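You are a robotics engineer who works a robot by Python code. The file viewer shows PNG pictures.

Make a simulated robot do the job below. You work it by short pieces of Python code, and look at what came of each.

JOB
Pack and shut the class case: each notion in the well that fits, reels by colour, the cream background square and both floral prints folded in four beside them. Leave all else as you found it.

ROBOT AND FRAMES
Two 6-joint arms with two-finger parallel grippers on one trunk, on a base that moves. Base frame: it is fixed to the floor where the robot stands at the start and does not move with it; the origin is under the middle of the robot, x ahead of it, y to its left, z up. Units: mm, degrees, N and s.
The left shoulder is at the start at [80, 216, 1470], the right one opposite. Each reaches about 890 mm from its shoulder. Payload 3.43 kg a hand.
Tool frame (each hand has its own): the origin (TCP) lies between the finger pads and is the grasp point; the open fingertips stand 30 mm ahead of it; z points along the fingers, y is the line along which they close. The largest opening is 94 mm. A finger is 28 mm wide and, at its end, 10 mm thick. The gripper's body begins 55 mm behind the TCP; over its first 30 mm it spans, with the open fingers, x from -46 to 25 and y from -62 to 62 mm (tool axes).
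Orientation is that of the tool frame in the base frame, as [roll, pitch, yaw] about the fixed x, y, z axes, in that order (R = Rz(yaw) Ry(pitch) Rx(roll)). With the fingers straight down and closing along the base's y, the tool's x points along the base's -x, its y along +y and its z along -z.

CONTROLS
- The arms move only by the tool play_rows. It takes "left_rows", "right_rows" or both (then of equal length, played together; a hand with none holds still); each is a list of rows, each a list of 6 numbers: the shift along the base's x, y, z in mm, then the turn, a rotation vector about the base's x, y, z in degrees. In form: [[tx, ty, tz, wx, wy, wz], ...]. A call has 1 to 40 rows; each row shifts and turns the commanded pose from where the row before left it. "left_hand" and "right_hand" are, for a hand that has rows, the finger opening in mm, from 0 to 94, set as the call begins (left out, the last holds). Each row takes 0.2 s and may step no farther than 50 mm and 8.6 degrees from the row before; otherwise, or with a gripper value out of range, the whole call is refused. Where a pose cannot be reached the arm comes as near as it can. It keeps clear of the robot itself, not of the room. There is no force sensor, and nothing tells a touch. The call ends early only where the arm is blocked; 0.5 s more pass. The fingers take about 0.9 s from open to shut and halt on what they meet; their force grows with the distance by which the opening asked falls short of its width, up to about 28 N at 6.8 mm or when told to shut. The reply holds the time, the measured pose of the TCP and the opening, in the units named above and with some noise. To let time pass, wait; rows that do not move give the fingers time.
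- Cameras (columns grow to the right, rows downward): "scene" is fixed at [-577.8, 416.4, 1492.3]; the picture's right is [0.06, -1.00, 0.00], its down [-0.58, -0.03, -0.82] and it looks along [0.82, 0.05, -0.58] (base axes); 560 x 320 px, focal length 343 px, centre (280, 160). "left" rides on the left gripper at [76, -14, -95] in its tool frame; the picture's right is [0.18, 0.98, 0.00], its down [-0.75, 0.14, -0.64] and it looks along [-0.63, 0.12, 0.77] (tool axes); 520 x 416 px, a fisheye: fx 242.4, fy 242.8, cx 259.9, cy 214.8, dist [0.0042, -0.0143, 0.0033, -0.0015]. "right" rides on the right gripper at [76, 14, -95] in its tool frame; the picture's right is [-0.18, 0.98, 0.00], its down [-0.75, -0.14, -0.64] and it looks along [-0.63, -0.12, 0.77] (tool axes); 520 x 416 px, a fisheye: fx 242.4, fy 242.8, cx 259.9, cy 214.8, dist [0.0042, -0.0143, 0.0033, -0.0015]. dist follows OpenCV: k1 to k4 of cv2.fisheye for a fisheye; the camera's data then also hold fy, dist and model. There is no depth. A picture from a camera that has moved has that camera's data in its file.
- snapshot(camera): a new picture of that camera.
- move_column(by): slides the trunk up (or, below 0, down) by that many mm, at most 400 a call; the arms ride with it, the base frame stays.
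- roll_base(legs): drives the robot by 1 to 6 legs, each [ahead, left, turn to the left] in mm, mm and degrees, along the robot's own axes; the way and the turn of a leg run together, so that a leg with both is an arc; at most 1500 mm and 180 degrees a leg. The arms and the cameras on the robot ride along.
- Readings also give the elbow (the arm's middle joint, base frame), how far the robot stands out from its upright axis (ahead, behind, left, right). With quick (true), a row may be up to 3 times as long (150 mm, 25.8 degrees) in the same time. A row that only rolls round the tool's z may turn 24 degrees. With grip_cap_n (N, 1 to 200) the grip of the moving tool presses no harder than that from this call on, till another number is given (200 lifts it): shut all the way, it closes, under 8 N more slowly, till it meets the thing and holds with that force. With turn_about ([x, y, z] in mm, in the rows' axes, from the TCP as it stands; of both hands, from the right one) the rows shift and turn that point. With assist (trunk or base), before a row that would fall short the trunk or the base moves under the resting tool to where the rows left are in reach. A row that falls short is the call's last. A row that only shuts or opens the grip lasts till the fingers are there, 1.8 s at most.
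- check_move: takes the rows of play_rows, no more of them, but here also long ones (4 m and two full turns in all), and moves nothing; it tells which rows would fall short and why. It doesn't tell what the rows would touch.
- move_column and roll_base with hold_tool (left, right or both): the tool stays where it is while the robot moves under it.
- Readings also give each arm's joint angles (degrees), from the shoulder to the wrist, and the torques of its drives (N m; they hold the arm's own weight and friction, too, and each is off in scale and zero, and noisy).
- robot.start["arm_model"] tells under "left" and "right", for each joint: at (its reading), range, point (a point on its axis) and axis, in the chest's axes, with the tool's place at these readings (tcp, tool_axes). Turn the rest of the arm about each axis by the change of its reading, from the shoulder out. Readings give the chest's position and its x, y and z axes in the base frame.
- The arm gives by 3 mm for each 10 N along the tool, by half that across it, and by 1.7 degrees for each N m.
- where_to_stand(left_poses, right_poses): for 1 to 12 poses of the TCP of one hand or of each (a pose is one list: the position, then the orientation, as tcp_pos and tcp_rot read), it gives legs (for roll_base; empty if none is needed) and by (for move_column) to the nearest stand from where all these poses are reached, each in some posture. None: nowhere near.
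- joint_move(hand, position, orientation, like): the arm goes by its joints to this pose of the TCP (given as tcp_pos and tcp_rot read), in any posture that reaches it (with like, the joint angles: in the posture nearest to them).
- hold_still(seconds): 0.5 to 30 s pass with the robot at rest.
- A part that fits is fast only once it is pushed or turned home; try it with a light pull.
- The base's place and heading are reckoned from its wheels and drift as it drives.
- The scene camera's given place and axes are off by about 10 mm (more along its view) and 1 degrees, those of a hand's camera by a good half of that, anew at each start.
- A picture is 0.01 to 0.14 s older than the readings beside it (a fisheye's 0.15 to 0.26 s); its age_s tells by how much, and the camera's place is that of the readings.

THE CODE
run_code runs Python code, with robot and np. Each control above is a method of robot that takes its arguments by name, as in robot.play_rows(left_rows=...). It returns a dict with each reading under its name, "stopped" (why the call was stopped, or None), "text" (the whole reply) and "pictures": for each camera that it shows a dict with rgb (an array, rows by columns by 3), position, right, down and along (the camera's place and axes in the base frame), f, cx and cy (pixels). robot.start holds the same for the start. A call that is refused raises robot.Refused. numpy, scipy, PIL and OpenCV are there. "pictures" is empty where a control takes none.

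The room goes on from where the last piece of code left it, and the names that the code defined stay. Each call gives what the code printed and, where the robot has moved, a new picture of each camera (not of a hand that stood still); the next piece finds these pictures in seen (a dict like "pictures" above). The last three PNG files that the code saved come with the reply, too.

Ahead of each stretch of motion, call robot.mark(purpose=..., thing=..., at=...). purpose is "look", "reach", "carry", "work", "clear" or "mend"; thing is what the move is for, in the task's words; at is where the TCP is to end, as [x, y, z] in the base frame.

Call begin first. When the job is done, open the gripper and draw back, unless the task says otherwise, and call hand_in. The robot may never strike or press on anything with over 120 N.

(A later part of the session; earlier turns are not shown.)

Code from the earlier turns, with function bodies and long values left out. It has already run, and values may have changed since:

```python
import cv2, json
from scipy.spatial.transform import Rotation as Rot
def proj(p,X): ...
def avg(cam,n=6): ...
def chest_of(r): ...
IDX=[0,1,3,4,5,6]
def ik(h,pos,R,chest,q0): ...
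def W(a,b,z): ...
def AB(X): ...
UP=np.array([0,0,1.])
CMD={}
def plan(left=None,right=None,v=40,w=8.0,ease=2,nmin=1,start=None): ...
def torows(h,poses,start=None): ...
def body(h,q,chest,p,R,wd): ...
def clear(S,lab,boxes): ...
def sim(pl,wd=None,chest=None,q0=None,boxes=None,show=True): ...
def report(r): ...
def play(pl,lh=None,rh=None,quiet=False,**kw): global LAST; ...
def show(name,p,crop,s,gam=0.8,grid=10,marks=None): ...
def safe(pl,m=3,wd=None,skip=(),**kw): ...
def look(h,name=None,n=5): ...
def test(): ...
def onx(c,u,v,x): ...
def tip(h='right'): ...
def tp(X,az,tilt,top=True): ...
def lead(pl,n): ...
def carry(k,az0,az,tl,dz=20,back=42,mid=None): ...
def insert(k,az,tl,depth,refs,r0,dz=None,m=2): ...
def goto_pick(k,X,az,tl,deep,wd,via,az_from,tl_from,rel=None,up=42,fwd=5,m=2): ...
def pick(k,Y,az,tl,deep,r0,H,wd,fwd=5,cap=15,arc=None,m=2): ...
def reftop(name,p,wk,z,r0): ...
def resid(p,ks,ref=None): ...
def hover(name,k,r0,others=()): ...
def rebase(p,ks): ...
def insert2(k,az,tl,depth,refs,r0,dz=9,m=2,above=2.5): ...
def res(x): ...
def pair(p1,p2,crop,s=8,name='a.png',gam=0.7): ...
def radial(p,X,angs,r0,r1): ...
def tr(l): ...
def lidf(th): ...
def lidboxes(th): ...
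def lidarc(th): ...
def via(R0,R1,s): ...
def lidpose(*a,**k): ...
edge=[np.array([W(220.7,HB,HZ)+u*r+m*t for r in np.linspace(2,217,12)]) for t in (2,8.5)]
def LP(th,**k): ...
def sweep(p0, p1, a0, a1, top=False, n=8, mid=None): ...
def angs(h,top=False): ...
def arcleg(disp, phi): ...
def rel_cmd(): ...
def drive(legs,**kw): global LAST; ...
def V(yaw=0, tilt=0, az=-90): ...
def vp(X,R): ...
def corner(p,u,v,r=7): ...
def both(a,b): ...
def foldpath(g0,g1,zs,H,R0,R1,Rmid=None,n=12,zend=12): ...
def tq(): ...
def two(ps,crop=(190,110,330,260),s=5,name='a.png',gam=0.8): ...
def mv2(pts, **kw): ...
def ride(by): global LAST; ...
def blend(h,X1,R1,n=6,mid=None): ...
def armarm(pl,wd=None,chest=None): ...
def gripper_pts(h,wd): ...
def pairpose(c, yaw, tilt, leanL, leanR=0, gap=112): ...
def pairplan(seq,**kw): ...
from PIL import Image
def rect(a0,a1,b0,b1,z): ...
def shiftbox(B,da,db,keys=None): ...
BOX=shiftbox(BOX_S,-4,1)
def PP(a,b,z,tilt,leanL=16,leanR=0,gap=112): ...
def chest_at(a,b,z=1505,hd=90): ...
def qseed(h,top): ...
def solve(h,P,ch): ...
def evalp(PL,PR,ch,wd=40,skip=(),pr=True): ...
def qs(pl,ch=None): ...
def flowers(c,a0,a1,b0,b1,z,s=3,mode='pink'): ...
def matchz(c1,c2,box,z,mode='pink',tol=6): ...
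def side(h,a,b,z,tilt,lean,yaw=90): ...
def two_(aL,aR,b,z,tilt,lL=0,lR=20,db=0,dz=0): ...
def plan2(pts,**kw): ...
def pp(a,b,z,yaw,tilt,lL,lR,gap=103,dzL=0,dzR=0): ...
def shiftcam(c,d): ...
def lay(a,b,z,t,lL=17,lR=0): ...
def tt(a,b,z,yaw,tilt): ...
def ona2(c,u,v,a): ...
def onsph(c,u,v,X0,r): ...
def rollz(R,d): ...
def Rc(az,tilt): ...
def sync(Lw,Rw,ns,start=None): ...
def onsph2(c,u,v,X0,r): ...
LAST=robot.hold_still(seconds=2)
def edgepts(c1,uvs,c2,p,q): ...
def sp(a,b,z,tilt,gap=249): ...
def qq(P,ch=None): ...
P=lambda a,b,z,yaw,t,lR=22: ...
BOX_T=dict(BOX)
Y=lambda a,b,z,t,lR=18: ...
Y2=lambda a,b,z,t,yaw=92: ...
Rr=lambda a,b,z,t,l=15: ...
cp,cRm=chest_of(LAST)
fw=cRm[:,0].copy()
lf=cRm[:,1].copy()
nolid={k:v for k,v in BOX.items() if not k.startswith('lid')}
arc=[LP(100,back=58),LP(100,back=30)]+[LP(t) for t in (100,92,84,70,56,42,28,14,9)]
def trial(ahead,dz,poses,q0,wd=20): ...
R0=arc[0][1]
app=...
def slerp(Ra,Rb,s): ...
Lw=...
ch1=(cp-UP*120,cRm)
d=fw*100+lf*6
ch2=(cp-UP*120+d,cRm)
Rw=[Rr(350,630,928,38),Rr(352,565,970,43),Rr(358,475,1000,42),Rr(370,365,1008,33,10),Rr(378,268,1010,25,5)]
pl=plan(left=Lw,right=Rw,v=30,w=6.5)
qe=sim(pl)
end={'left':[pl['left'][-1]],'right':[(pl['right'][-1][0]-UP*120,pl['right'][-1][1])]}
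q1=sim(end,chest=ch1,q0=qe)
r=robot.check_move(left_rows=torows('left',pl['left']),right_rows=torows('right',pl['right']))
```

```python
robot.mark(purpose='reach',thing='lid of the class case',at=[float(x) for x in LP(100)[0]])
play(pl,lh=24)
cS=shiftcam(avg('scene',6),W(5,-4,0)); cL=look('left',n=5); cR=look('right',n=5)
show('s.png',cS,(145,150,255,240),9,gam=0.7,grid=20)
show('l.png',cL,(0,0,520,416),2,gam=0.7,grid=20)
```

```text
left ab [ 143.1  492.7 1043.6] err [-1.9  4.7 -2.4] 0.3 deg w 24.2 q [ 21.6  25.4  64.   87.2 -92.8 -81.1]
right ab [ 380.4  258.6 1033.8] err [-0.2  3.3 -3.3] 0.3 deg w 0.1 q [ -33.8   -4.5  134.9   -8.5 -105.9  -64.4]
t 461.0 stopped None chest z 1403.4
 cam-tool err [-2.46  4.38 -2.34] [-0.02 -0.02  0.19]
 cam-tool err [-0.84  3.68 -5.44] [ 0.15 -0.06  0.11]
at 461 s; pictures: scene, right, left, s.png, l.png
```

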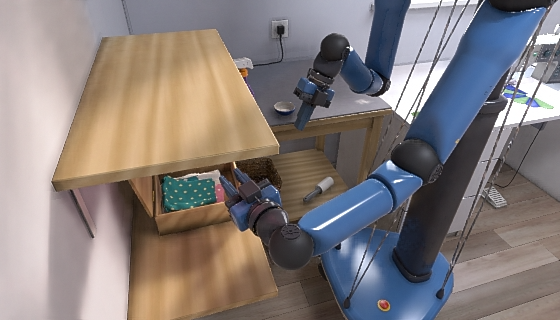

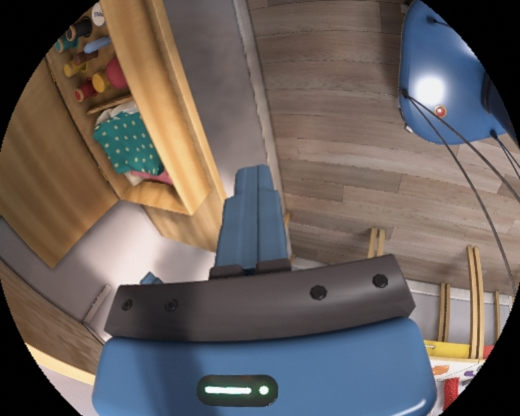

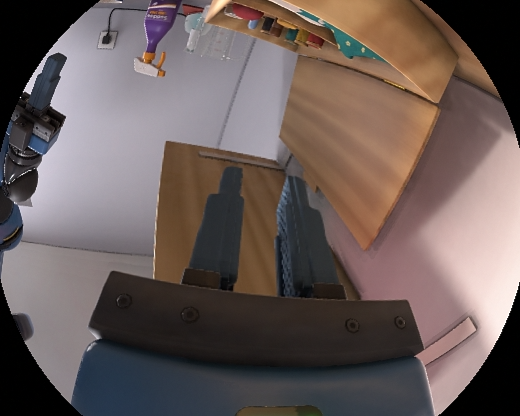

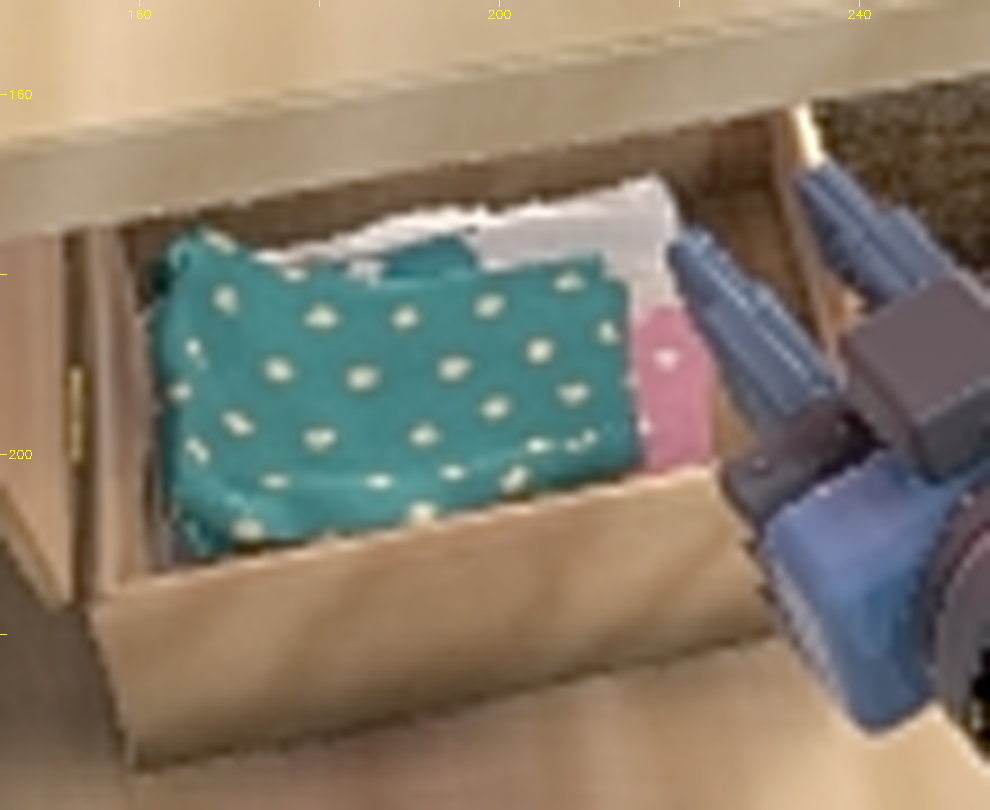

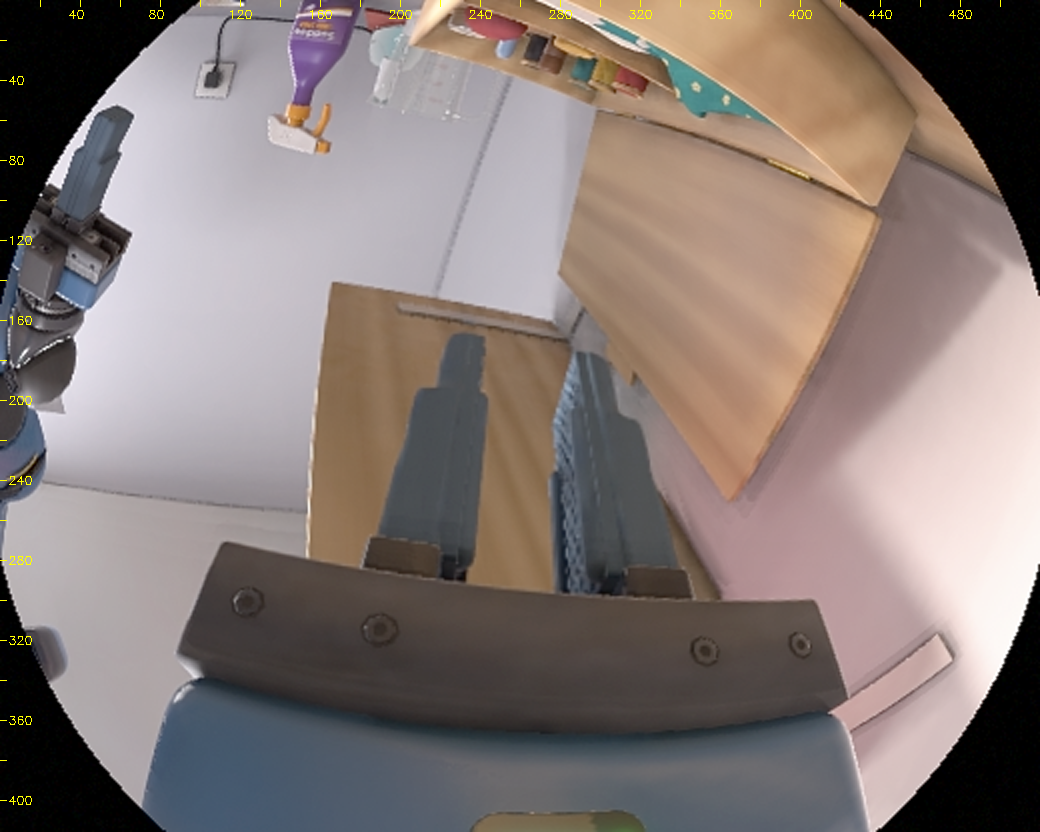

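```python
LAST=robot.move_column(by=-120,hold_tool='left'); print(LAST['text'][:300])
CMD['right']=(CMD['right'][0]+UP*(LAST['chest position'][2]-1403.4),CMD['right'][1]); report(LAST)
if not LAST['stopped']:
    drive([[100,6,0]])
cS=shiftcam(avg('scene',6),W(5,-4,0)); cL=look('left',n=5); cR=look('right',n=5)
show('l.png',cL,(200,0,520,300),3,gam=0.7,grid=20,marks=edge)
```

```text
time_s: 463.3
left_tcp_pos: [-67.6, 509.5, 1043.7]
left_tcp_rot: [-106.2, 79.9, -66.0]
left_width: 24.2
left_joint angles: [21.5, 26.7, 0.0, 83.8, 88.3, -93.5, -59.9]
left_joint torques: [1.19, 23.2, 0.53, 5.43, 0.78, 0.28, 0.27]
left_elbow: [-16.3, 147.0, 978.9]
right_tcp_pos: [242.2, 390.2, 914.1]
left ab [ 144.9  493.1 1043.7] err [-0.1  5.1 -2.3] 0.3 deg w 24.2 q [ 21.5  26.7  83.8  88.3 -93.5 -59.9]
right ab [379.6 258.4 914.1] err [-1.   3.1 -3. ] 0.3 deg w 0.1 q [ -33.8   -4.3  135.    -8.5 -106.1  -64.4]
t 463.3 stopped None chest z 1283.4
base [319.6 -28.8   0. ] 87.07237123609299 []
left ab [ 142.9  596.3 1040.4] err [-1.6  6.1 -5.1] 0.2 deg w 24.2 q [ 21.5  26.7  83.6  88.3 -93.5 -60.1]
right ab [379.  360.1 912.5] err [-1.2  2.7 -4.4] 0.2 deg w 0.1 q [ -33.9   -4.4  134.9   -8.5 -105.9  -64.4]
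t 465.3 stopped None chest z 1283.6
 cam-tool err [-2.1   4.63 -3.86] [-0.    0.03  0.21]
 cam-tool err [-2.19  2.55 -4.14] [0.26 0.04 0.13]
at 465 s; pictures: scene, right, left, l.png
```

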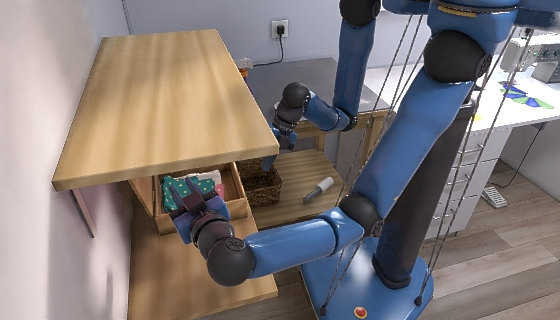

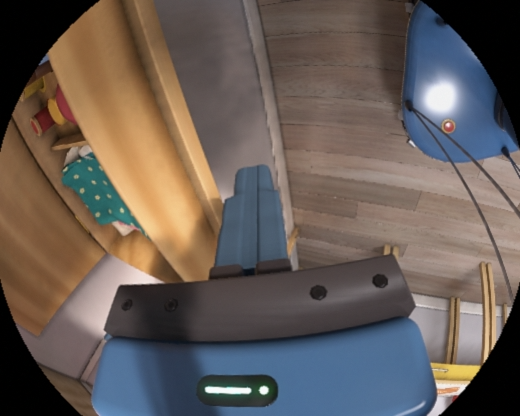

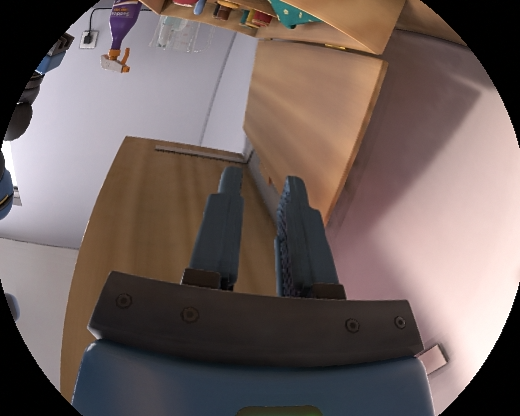

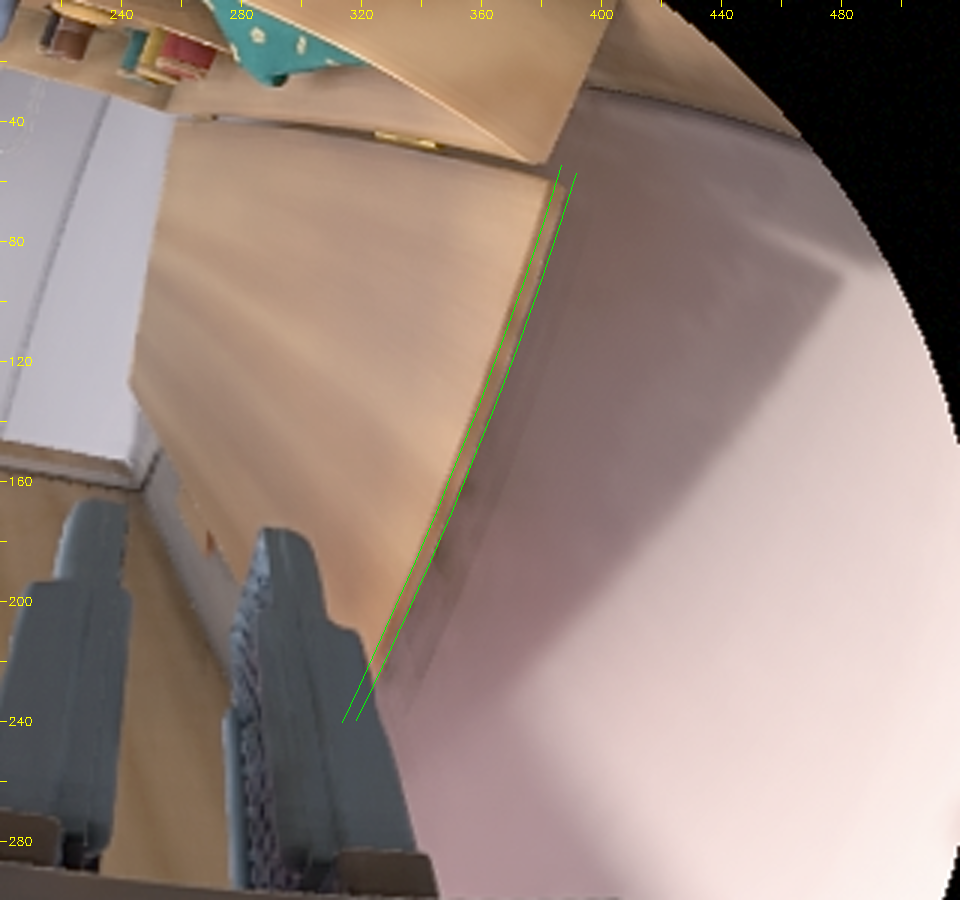

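```python
from scipy.optimize import least_squares
feat=[((220.7,683.7,927.1),(382.5,60)),((608,683.7,927.1),(258,39)),((608,721.1,1138.9),(243,127)),((220.7,679,925),(380.5,53.5))]
mid=[W(220.7,703.7-3,1023.4)]
def res(x):
    r=[]
    for X,uv in feat:
        u=np.ravel(proj(cL,W(*(np.array(X)+x)))); dist=np.linalg.norm(W(*X)-cL['position']); r+=list((u-np.array(uv))*1.0)
    return r
s=least_squares(res,[0,0,0]); print(s.x.round(1),np.round(s.fun,1))
print(AB(cL['position']))
lidpts=[W(220.7,683.7,927.1),W(608,683.7,927.1),W(608,721.1,1138.9),W(220.7,721.1,1138.9),W(220.7,683.7,927.1)]
poly=np.vstack([np.linspace(lidpts[i],lidpts[i+1],20) for i in range(4)])
wallline=np.linspace(W(-8,744,1202),W(611,744,1202),30); wl2=np.linspace(W(0,744,860),W(613,744,860),30)
show('l.png',cL,(200,0,520,300),3,gam=0.7,grid=20,marks=[poly+W(*s.x),wl2+W(*s.x),wallline+W(*s.x)])
```

```text
[-0.7 -1.9  6.3] [ 0.4 -0.2 -0.1 -1.5 -1.3 -2.4 -0.2  1.6]
[ 57.5 537.8 977.6]
at 465 s; pictures: l.png
```

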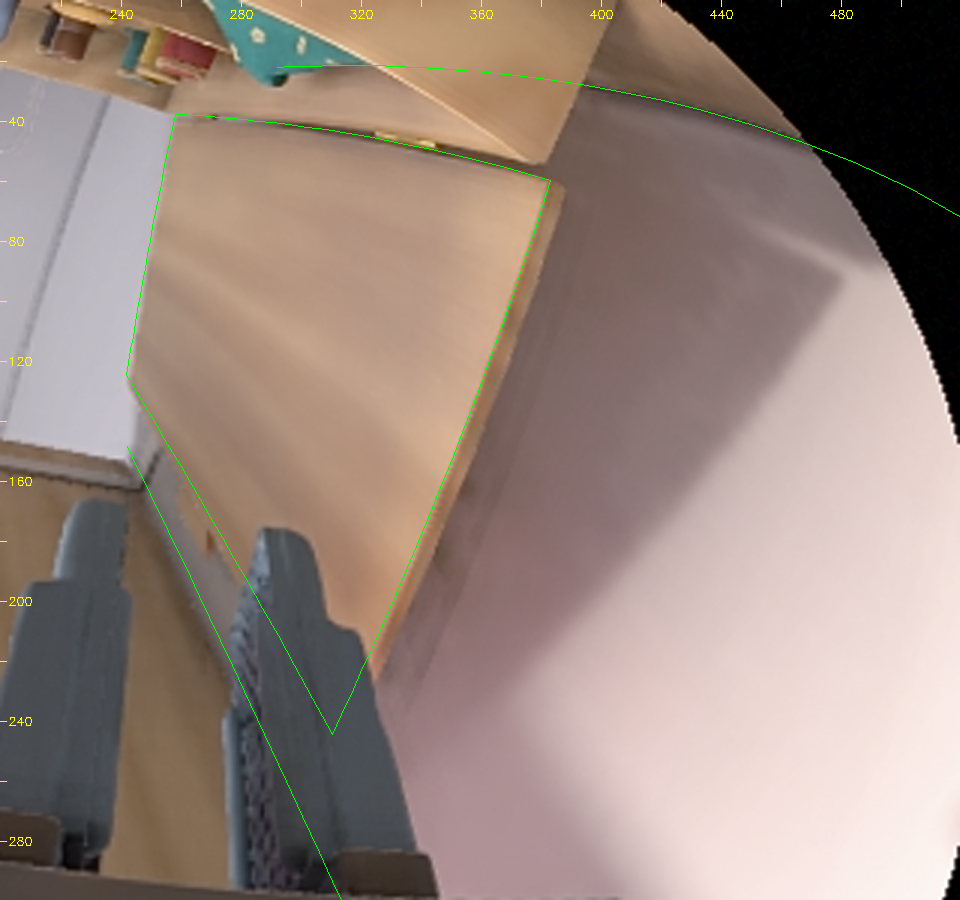

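```python
LOFF=W(-0.5,-2.5,5)
BOX=dict(BOX); BOX['wall']=((-904,1396),(742,901),(0,2400)); BOX['upper']=((-10,630),(442,744),(1205,1236))
lidb=[k for k in BOX if k.startswith('lid')]
for k in lidb:
    v=BOX_T[k]; BOX[k]=((220,608),(v[1][0]-2.5,v[1][1]-2.5),(v[2][0]+5,v[2][1]+5))
pre=LP(100,back=56,phi=17.5)
pl=plan(left=[pre],v=22,w=5)
safe(pl); _=sim(pl)
pe=plan(left=[LP(100,back=30,phi=17.5),LP(100,phi=17.5)],v=10,w=4,start={'left':pre}); _=sim(pe)
play(pl)
cL=look('left',n=5)
show('l.png',cL,(160,0,420,300),3,gam=0.7,grid=20,marks=[e+LOFF for e in edge])
```

```text
left 7 rows ik 0.0 min [ 17.  27.  63.  86. -93. -67.] max [ 21.  41.  85.  88. -88. -59.] {}
left 7 rows ikerr 0.0 end [ 17.2  40.7  63.1  86.4 -87.9 -66.6] 
   min [ 17.  27.  63.  86. -93. -67.] max [ 21.  41.  85.  88. -88. -59.] maxstep 5.0 
   {'wall': (21, 'grip', 6), 'lid2': (68, 'grip', 4), 'lid3': (55, 'grip', 4), 'lid4': (43, 'grip', 5), 'lid5': (35, 'grip', 6), 'lid6': (35, 'grip', 6), 'lid7': (35, 'grip', 6), 'lid8': (35, 'grip', 6), 'lid9': (40, 'grip', 6), 'lid10': (52, 'grip', 6), 'lid11': (66, 'grip', 6)}
   arm-arm 231
left 8 rows ikerr 0.0 end [ 11.7  41.8  60.6  85.3 -82.5 -67.6] 
   min [ 12.  41.  61.  85. -88. -68.] max [ 17.  42.  63.  86. -82. -67.] maxstep 1.0 
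   {'wall': (5, 'grip', 6), 'lid1': (77, 'grip', 4), 'lid2': (59, 'grip', 5), 'lid3': (42, 'grip', 3), 'lid4': (24, 'grip', 4), 'lid5': (7, 'grip', 4), 'lid6': (2, 'grip', 7), 'lid7': (4, 'grip', 4), 'lid8': (4, 'grip', 4), 'lid9': (21, 'grip', 4), 'lid10': (38, 'grip', 6), 'lid11': (56, 'grip', 5)}
   arm-arm 215
left ab [ 158.7  688.1 1057.5] err [-1.   4.  -4.1] 0.3 deg w 24.2 q [ 17.2  41.8  60.1  86.6 -87.7 -68.5]
right ab [379.7 359.6 912. ] err [-0.5  2.2 -4.9] 0.2 deg w 0.1 q [ -33.9   -4.4  134.9   -8.5 -105.9  -64.4]
t 466.9 stopped None chest z 1284.8
 cam-tool err [-0.81  2.63 -3.6 ] [ 0.17 -0.05  0.07]
at 467 s; pictures: scene, left, l.png
```

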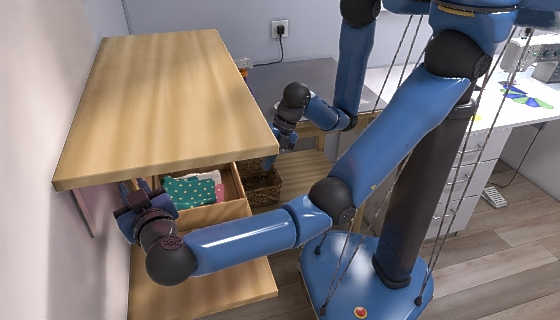

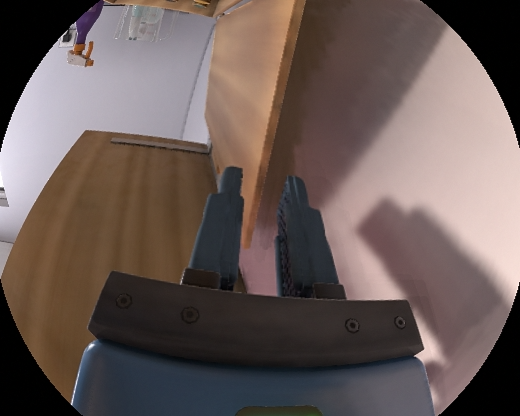

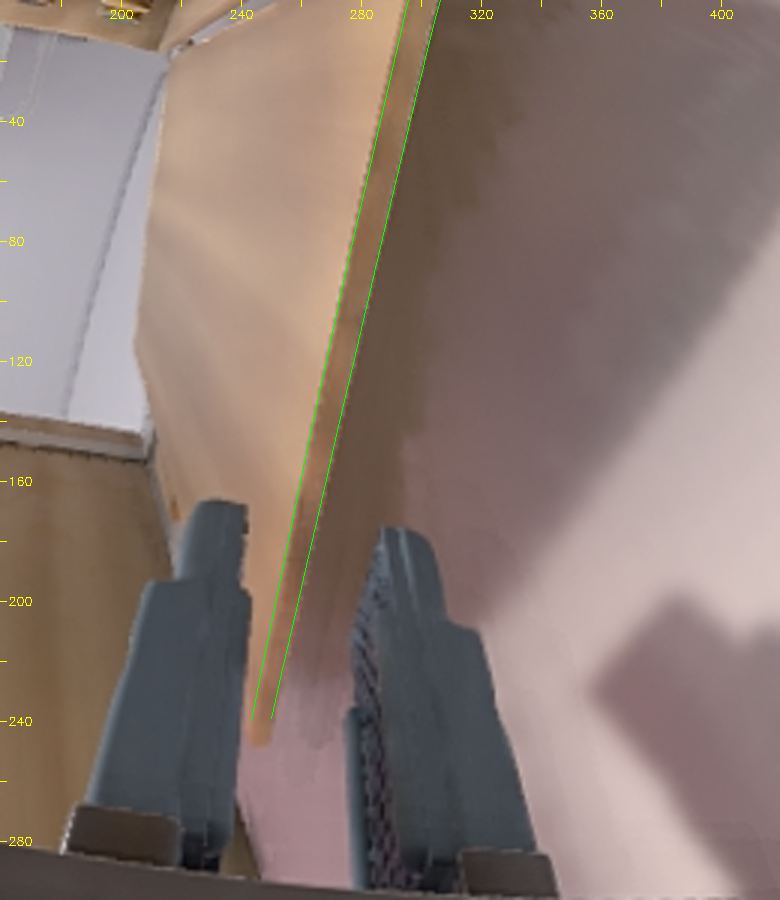

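```python
def LQ(th,**k):
    d=dict(r=np.interp(th,[58,92],[178,130]),phi=np.interp(th,[6,40,80,100],[-8,-3,3,17.5]),psi=np.interp(th,[6,35,75,100],[22,18,0,0]),ov=np.interp(th,[10,40],[9,12]))
    d.update(k); p,R=lidpose(th,**d); return p+LOFF,R
ent=[LQ(100,back=30),LQ(100)]
pe=plan(left=ent,v=12,w=4); safe(pe,m=1)
ths=[96,92,88,84,78,70,60,50,40,30,22,15,10,7]
sp=[7,7,8,9,14,18,22,24,24,22,18,13,9,6]
pa=plan(left=[LQ(t)+(v,) for t,v in zip(ths,sp)],v=20,w=7,start={'left':ent[-1]})
print(len(pa['left'])); _=sim(pa,wd={'left':17},boxes={k:v for k,v in BOX.items() if k not in lidb})
p,R=LQ(7); print(AB(p),AB(R[:,2]).round(2),AB(R[:,1]).round(2),AB(R[:,0]).round(2))
```

```text
left 7 rows ik 0.0 min [ 12.  41.  60.  85. -88. -68.] max [ 17.  42.  62.  86. -82. -67.] {'wall': (5, 'grip', 5), 'lid5': (7, 'grip', 3), 'lid6': (2, 'grip', 6), 'lid7': (4, 'grip', 3), 'lid8': (4, 'grip', 4)}
22
left 22 rows ikerr 0.0 end [  16.1    4.2  105.4   77.7  -86.5 -152.7] 
   min [  12.    4.   57.   77.  -99. -153.] max [ 16.  43. 107.  92. -83. -69.] maxstep 8.0 
   {'lower': (57, 'grip', 21), 'upper': (46, 'grip', 9), 'wall': (6, 'grip', 0), 'cf': (16, 'grip', 21), 'cl': (7, 'grip', 21)}
   arm-arm 151
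[210.8 495.9 961. ] [ 0.9  0.3 -0.2] [0.1 0.2 1. ] [-0.4  0.9 -0.1]
at 467 s; pictures: none, as the robot has not moved
```

```python
def fingap(pose,w=17,rim=930):
    p,R=pose; out=[]
    for (z0,z1,t) in ((5,30,10),(-30,5,15)):
        g=np.array([[x,-(w/2+t),z] for x in np.linspace(-14,14,15) for z in np.linspace(z0,z1,36)]); X=np.array([AB(p+R@v) for v in g])
        m=(X[:,0]>220)&(X[:,0]<227); out.append(round(float(X[m,2].min()-rim),1) if m.any() else None)
    g=np.array([[x,-w/2,z] for x in np.linspace(-14,14,15) for z in np.linspace(-30,30,61)]); X=np.array([AB(p+R@v) for v in g]); m=X[:,0]>220.2
    ang=np.degrees(np.arctan2(X[m,2]-(rim+2.5),679-X[m,1])).max() if m.any() else None
    return out,None if ang is None else round(float(ang),1),round(float(X[:,0].max()-220.2),1)
for t in (9,7,6,5.5,5): print(t,fingap(LQ(t)))
robot.mark(purpose='reach',thing='lid of the class case',at=[float(x) for x in ent[-1][0]])
play(pe)
cL=look('left',n=4)
show('l.png',cL,(160,60,420,300),3,gam=0.7,grid=20,marks=[e+LOFF for e in edge])
```

```text
9 ([12.5, None], 8.0, 22.3)
7 ([6.7, None], 6.0, 22.3)
6 ([3.8, None], 5.0, 22.3)
5.5 ([2.4, None], 4.5, 22.3)
5 ([0.9, None], 4.0, 22.3)
left ab [ 211.4  705.2 1056.2] err [-1.8  4.5 -2.5] 0.2 deg w 24.2 q [ 11.8  42.9  57.8  85.6 -82.3 -69.3]
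right ab [379.7 359.6 912.1] err [-0.5  2.2 -4.8] 0.3 deg w 0.1 q [ -33.9   -4.4  134.9   -8.5 -105.9  -64.4]
t 468.6 stopped None chest z 1284.8
 cam-tool err [-1.23  3.11 -1.73] [ 0.12 -0.12  0.14]
at 469 s; pictures: scene, left, l.png
```

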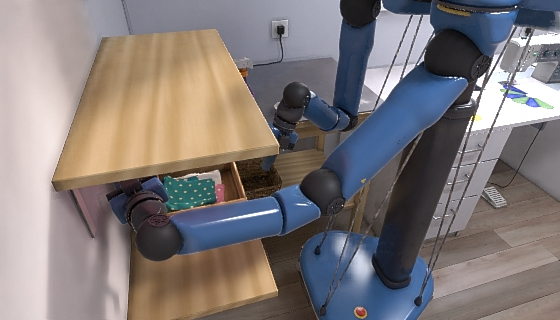

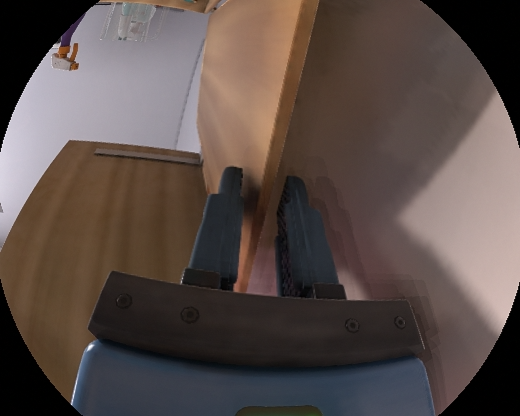

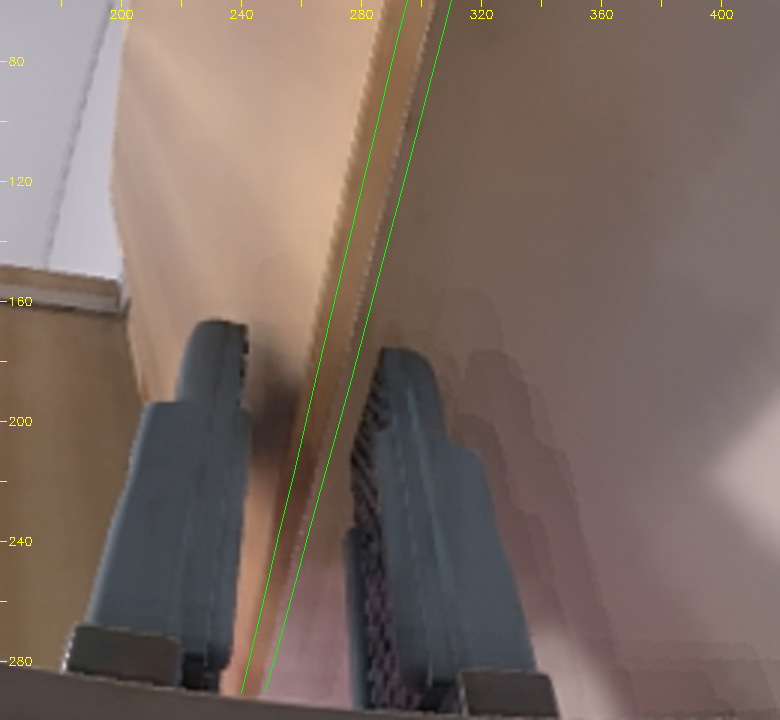

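```python
LOFF=W(-0.5,-3.3,5)
pa=plan(left=[LQ(t)+(v,) for t,v in zip(ths,sp)],v=20,w=7)
safe(pa,wd={'left':17},skip=lidb)
robot.mark(purpose='work',thing='shut the lid of the class case',at=[float(x) for x in LQ(6)[0]])
play(pa,lh=17)
cS=shiftcam(avg('scene',6),W(5,-4,0)); cL=look('left',n=5); cR=look('right',n=5)
rim=np.linspace(W(220.2,459,930),W(220.2,677,930),20)
show('l.png',cL,(100,0,420,300),3,gam=0.7,grid=20,marks=[rim])
show('s.png',cS,(145,150,275,250),8,gam=0.7,grid=20)
show('r.png',cR,(0,0,300,320),3,gam=0.7,grid=20)
```

```text
left 22 rows ik 0.0 min [  12.    4.   57.   77.  -99. -153.] max [ 16.  43. 107.  92. -83. -69.] {'wall': (6, 'grip', 0), 'cl': (7, 'grip', 21)}
left ab [209.  500.3 957. ] err [-1.8  5.3 -4. ] 0.3 deg w 17.5 q [  16.2    4.8  104.1   77.9  -86.3 -153.7]
right ab [379.6 359.6 912.1] err [-0.7  2.1 -4.8] 0.3 deg w 0.1 q [ -33.9   -4.4  134.9   -8.5 -105.9  -64.4]
t 473.4 stopped None chest z 1284.8
 cam-tool err [-1.86  4.04 -4.21] [ 0.22 -0.16  0.04]
 cam-tool err [-2.13  1.19 -4.61] [ 0.19 -0.03  0.23]
at 473 s; pictures: scene, left, l.png, s.png, r.png
```

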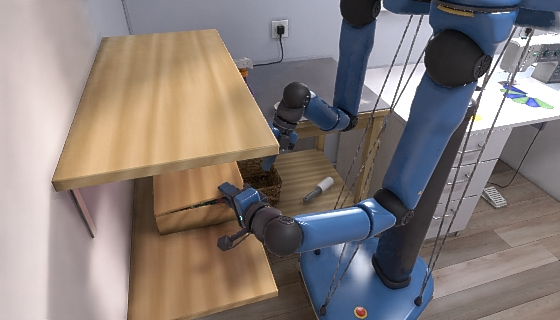

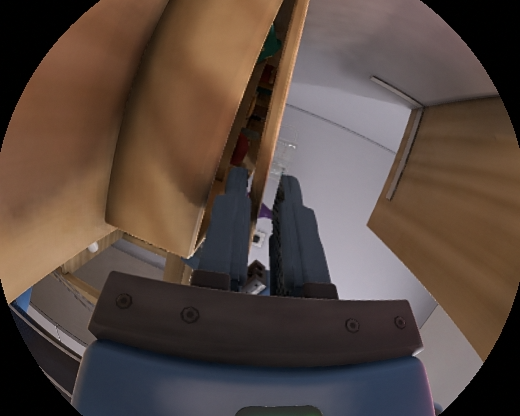

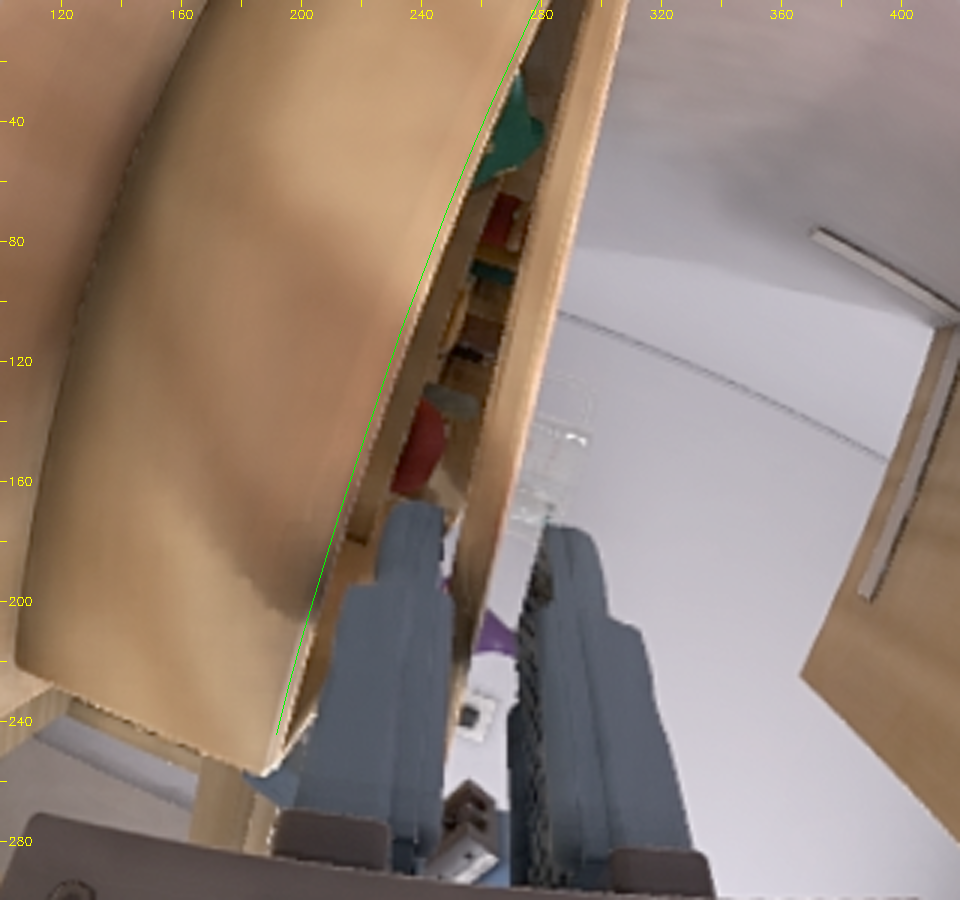

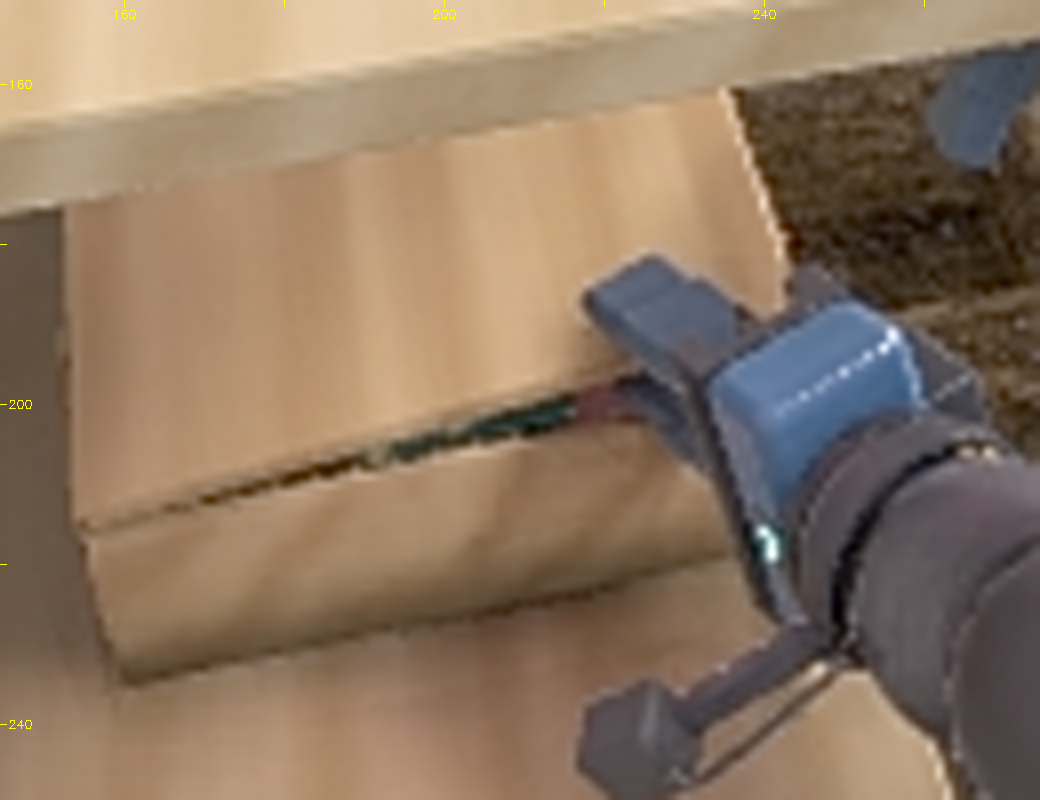

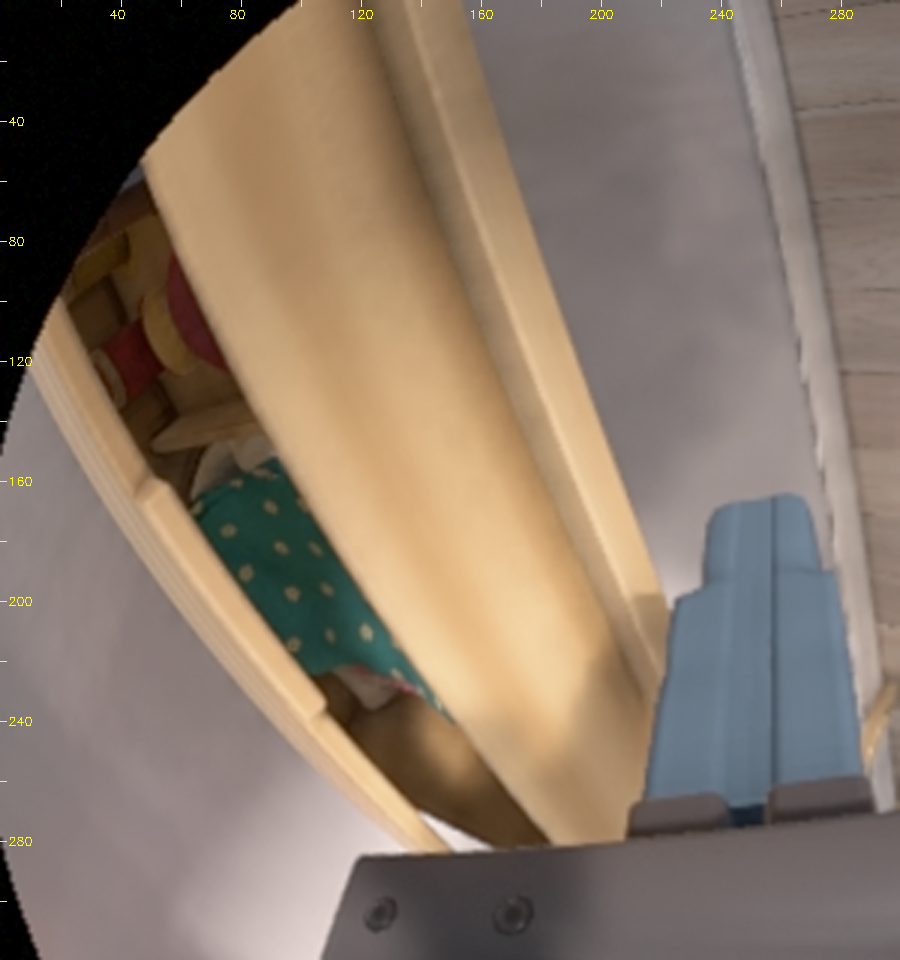

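```python
p0,R5=LQ(5.6)
for da,dz in [(0,0),(-6,0),(-12,0),(-16,0),(-19,0),(-21,0),(-12,1),(-19,1)]:
    print(da,dz,fingap((p0+W(da,0,dz),R5)))
wp=[(p0,R5,3),(p0+W(-14,0,0.8),R5,5),(p0+W(-25,0,0.3),R5,3),(p0+W(-45,-6,4),R5,12)]
po=plan(left=wp,v=5,w=4,ease=1); print(len(po['left'])); _=sim(po,boxes={k:v for k,v in BOX.items() if k not in lidb})
```

```text
0 0 ([2.6, None], 4.6, 22.3)
-6 0 ([1.9, None], 4.3, 16.3)
-12 0 ([2.3, None], 4.1, 10.3)
-16 0 ([3.3, None], 3.8, 6.3)
-19 0 ([4.1, None], 3.7, 3.3)
-21 0 ([4.4, None], 3.6, 1.3)
-12 1 ([3.3, None], 4.4, 10.3)
-19 1 ([5.1, None], 4.0, 3.3)
11
left 11 rows ikerr 0.0 end [  23.     4.9  104.3   80.2  -92.3 -155.7] 
   min [  16.    4.  104.   78.  -92. -156.] max [  23.    5.  105.   80.  -86. -153.] maxstep 2.0 
   {'lower': (52, 'grip', 1), 'cf': (13, 'grip', 1), 'cl': (3, 'grip', 2)}
   arm-arm 151
at 473 s; pictures: none, as the robot has not moved
```

```python
wp=[(p0,R5,3),(p0+W(-12,0,-0.5),R5,5),(p0+W(-25,0,-3),R5,3.5),(p0+W(-40,-4,-2),R5,10)]
po=plan(left=wp,v=5,w=4,ease=1); print(len(po['left']))
robot.mark(purpose='work',thing='shut the lid of the class case',at=[float(x) for x in wp[-1][0]])
play(po)
cS=shiftcam(avg('scene',6),W(5,-4,0)); cL=look('left',n=5); cR=look('right',n=5)
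show('l.png',cL,(100,0,420,300),3,gam=0.7,grid=20,marks=[rim])
show('s.png',cS,(145,150,275,250),8,gam=0.7,grid=20)
show('r.png',cR,(0,0,300,320),3,gam=0.7,grid=20)
```

```text
11
left ab [169.8 494.2 950.4] err [-1.   3.8 -4.1] 0.3 deg w 17.3 q [  22.1    5.4  102.1   80.   -91.3 -157.2]
right ab [379.6 359.5 912.1] err [-0.6  2.1 -4.8] 0.3 deg w 0.1 q [ -33.9   -4.4  134.9   -8.5 -105.9  -64.4]
t 476.1 stopped None chest z 1284.9
 cam-tool err [-1.45  3.24 -4.12] [-0.05 -0.21 -0.18]
 cam-tool err [-2.04  1.15 -4.71] [ 0.19 -0.03  0.23]
at 476 s; pictures: scene, left, l.png, s.png, r.png
```

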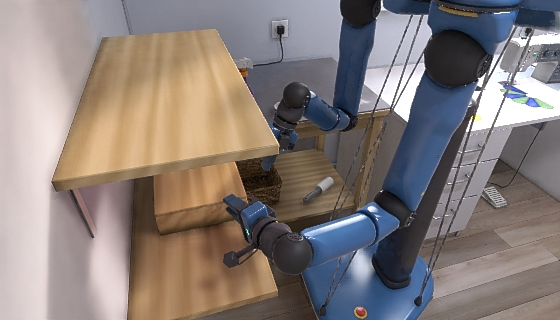

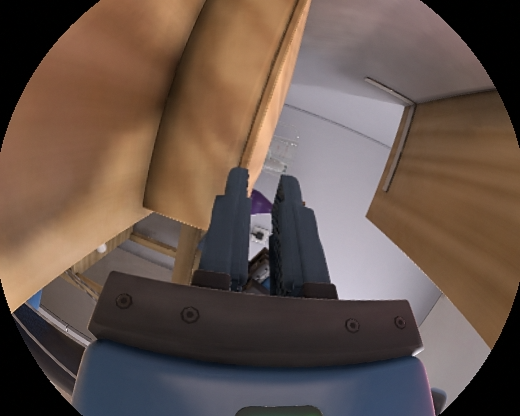

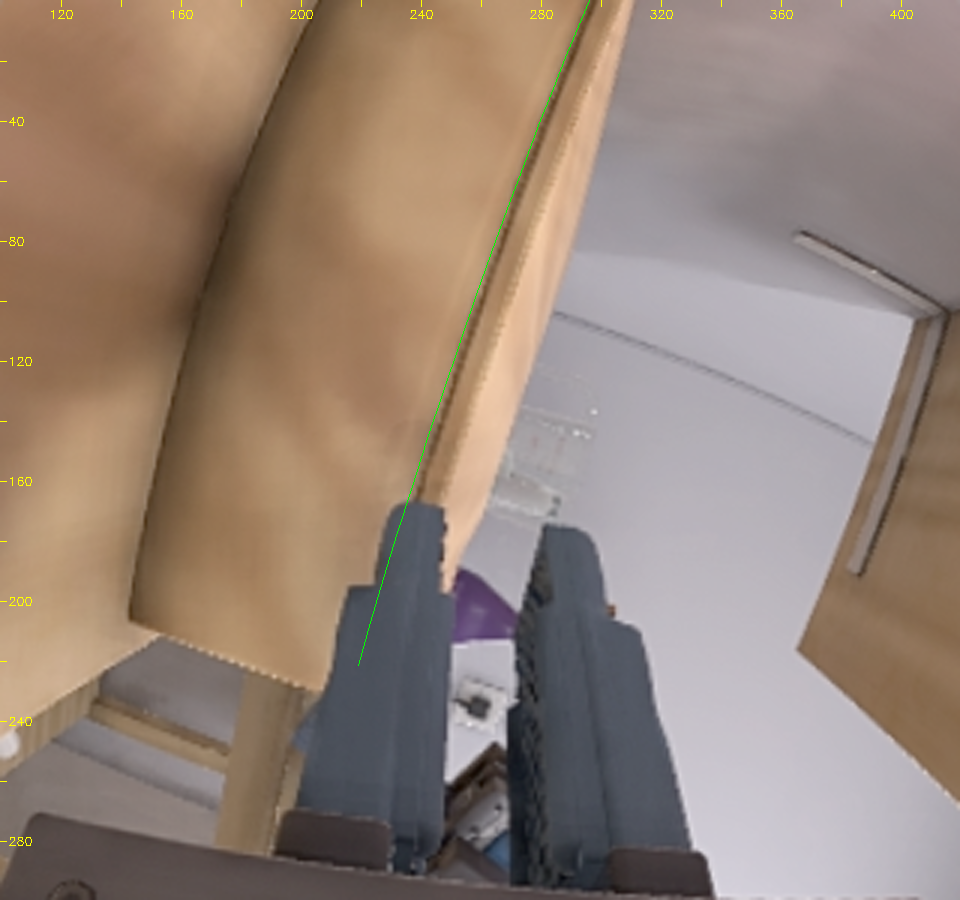

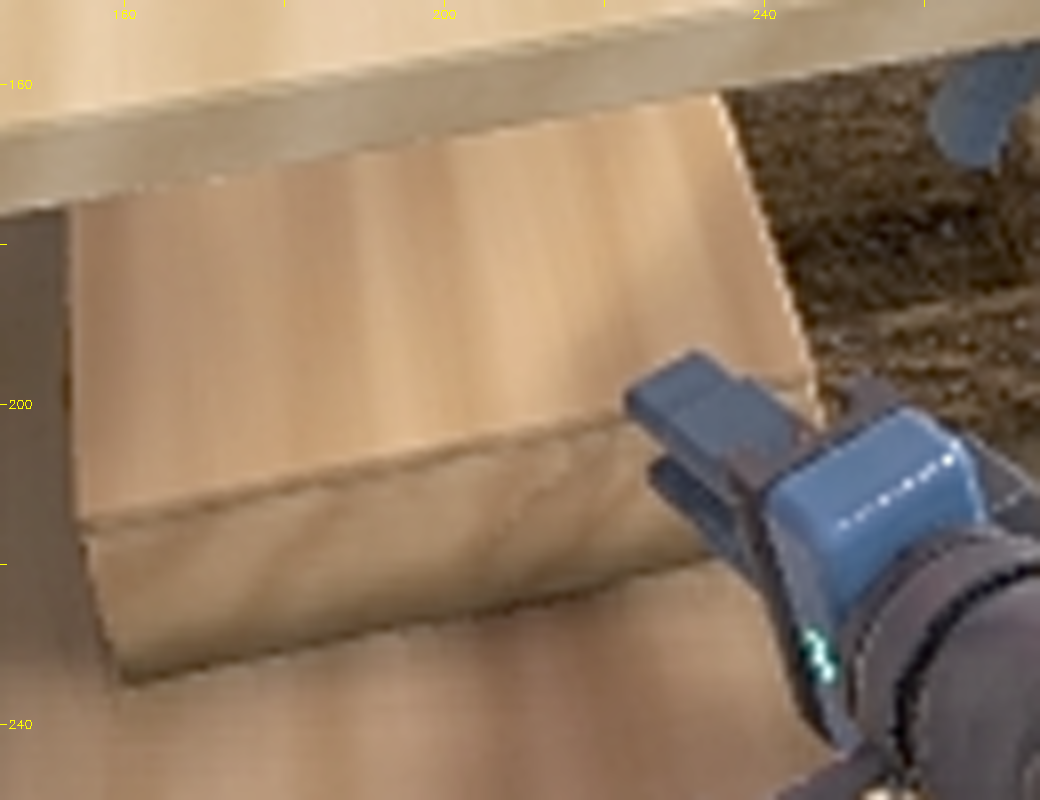

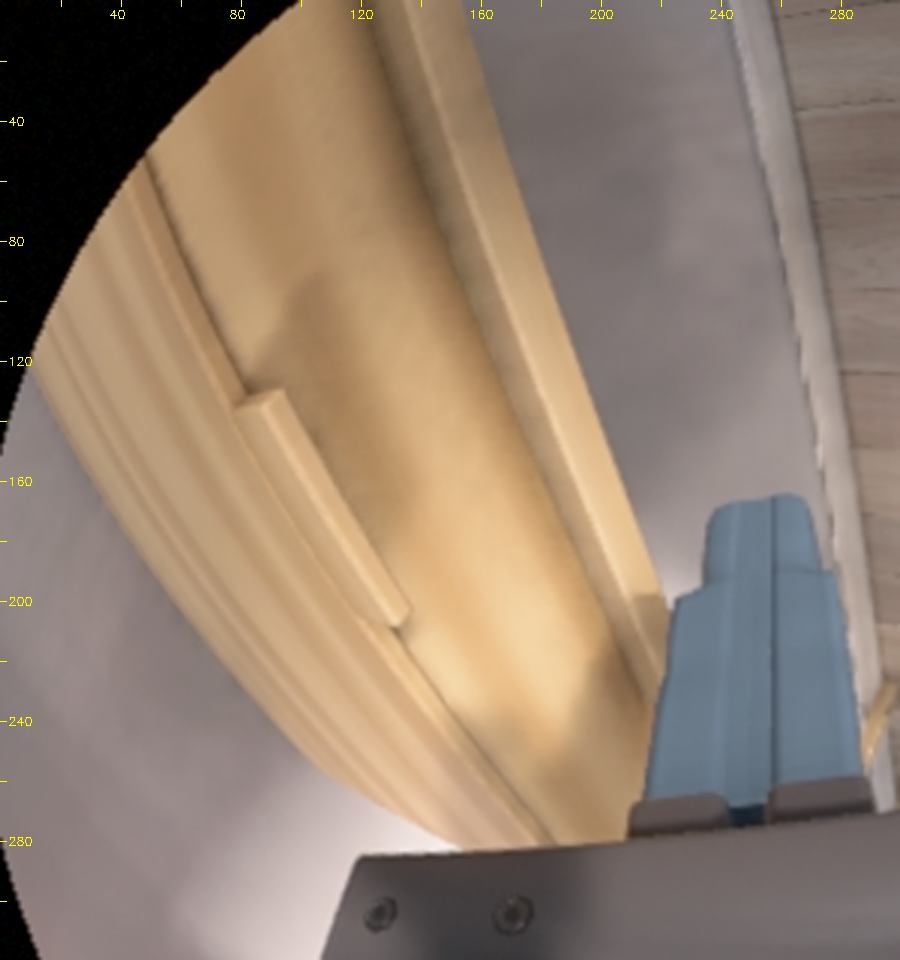

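```python
BOX={k:v for k,v in BOX.items() if not k.startswith('lid')}; BOX['shut']=((218,610),(440,680),(860,940))
pl=plan(left=[(W(140,445,985),R5),(W(125,365,1005),R5)],right=[(CMD['right'][0]+W(0,-35,-5),CMD['right'][1])],v=25,w=5)
safe(pl,wd={'left':70,'right':70}); _=sim(pl,wd={'left':70,'right':70})
r=robot.check_move(left_rows=torows('left',pl['left']),right_rows=torows('right',pl['right'])); print(r['text'][:200])
assert 'every row is in reach' in r['text']
robot.mark(purpose='clear',thing='class case',at=[float(x) for x in pl['left'][-1][0]])
play(pl,lh=70,rh=70)
cS=shiftcam(avg('scene',6),W(5,-4,0))
Image.fromarray(np.vstack([cv2.resize(robot.start['pictures']['scene']['rgb'],None,fx=2,fy=2,interpolation=cv2.INTER_CUBIC),cv2.resize(cS['rgb'],None,fx=2,fy=2,interpolation=cv2.INTER_CUBIC)])).save('cmp.png')
```

```text
left 8 rows ik 0.0 min [  23.   -7.  104.   80. -108. -156.] max [  39.    4.  126.   88.  -92. -148.] {}
right 8 rows ik 0.0 min [ -38.  -10.  136.  -10. -107.  -64.] max [ -34.   -5.  139.   -9. -106.  -61.] {}
left 8 rows ikerr 0.0 end [  39.2   -6.9  125.6   88.2 -108.1 -147.7] 
   min [  23.   -7.  104.   80. -108. -156.] max [  39.    4.  126.   88.  -92. -148.] maxstep 4.0 
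   {'lower': (43, 'grip', 0), 'cf': (24, 'grip', 0), 'cl': (22, 'grip', 0), 'shut': (22, 'grip', 0)}
right 8 rows ikerr 0.0 end [ -38.2   -9.5  139.5  -10.3 -106.2  -60.8] 
   min [ -38.  -10.  136.  -10. -107.  -64.] max [ -34.   -5.  139.   -9. -106.  -61.] maxstep 1.0 
   {'lower': (57, 'grip', 0), 'table': (44, 'elbow', 6), 'cf': (53, 'grip', 0), 'div': (60, 'grip', 0), 'block': (72, 'grip', 0), 'notions': (74, 'grip', 0), 'shut': (32, 'grip', 0)}
   arm-arm 175
every row is in reach
left ab [ 123.4  369.2 1001.8] err [-1.6  4.2 -3.2] 0.2 deg w 70.4 q [  38.9   -6.3  124.7   88.  -107.8 -147.9]
right ab [378.9 324.5 909. ] err [-1.3  2.1 -2.9] 0.2 deg w 69.8 q [ -38.1   -9.6  138.8  -10.3 -105.3  -60.9]
t 478.6 stopped None chest z 1284.9
at 479 s; pictures: scene, right, left, cmp.png
```

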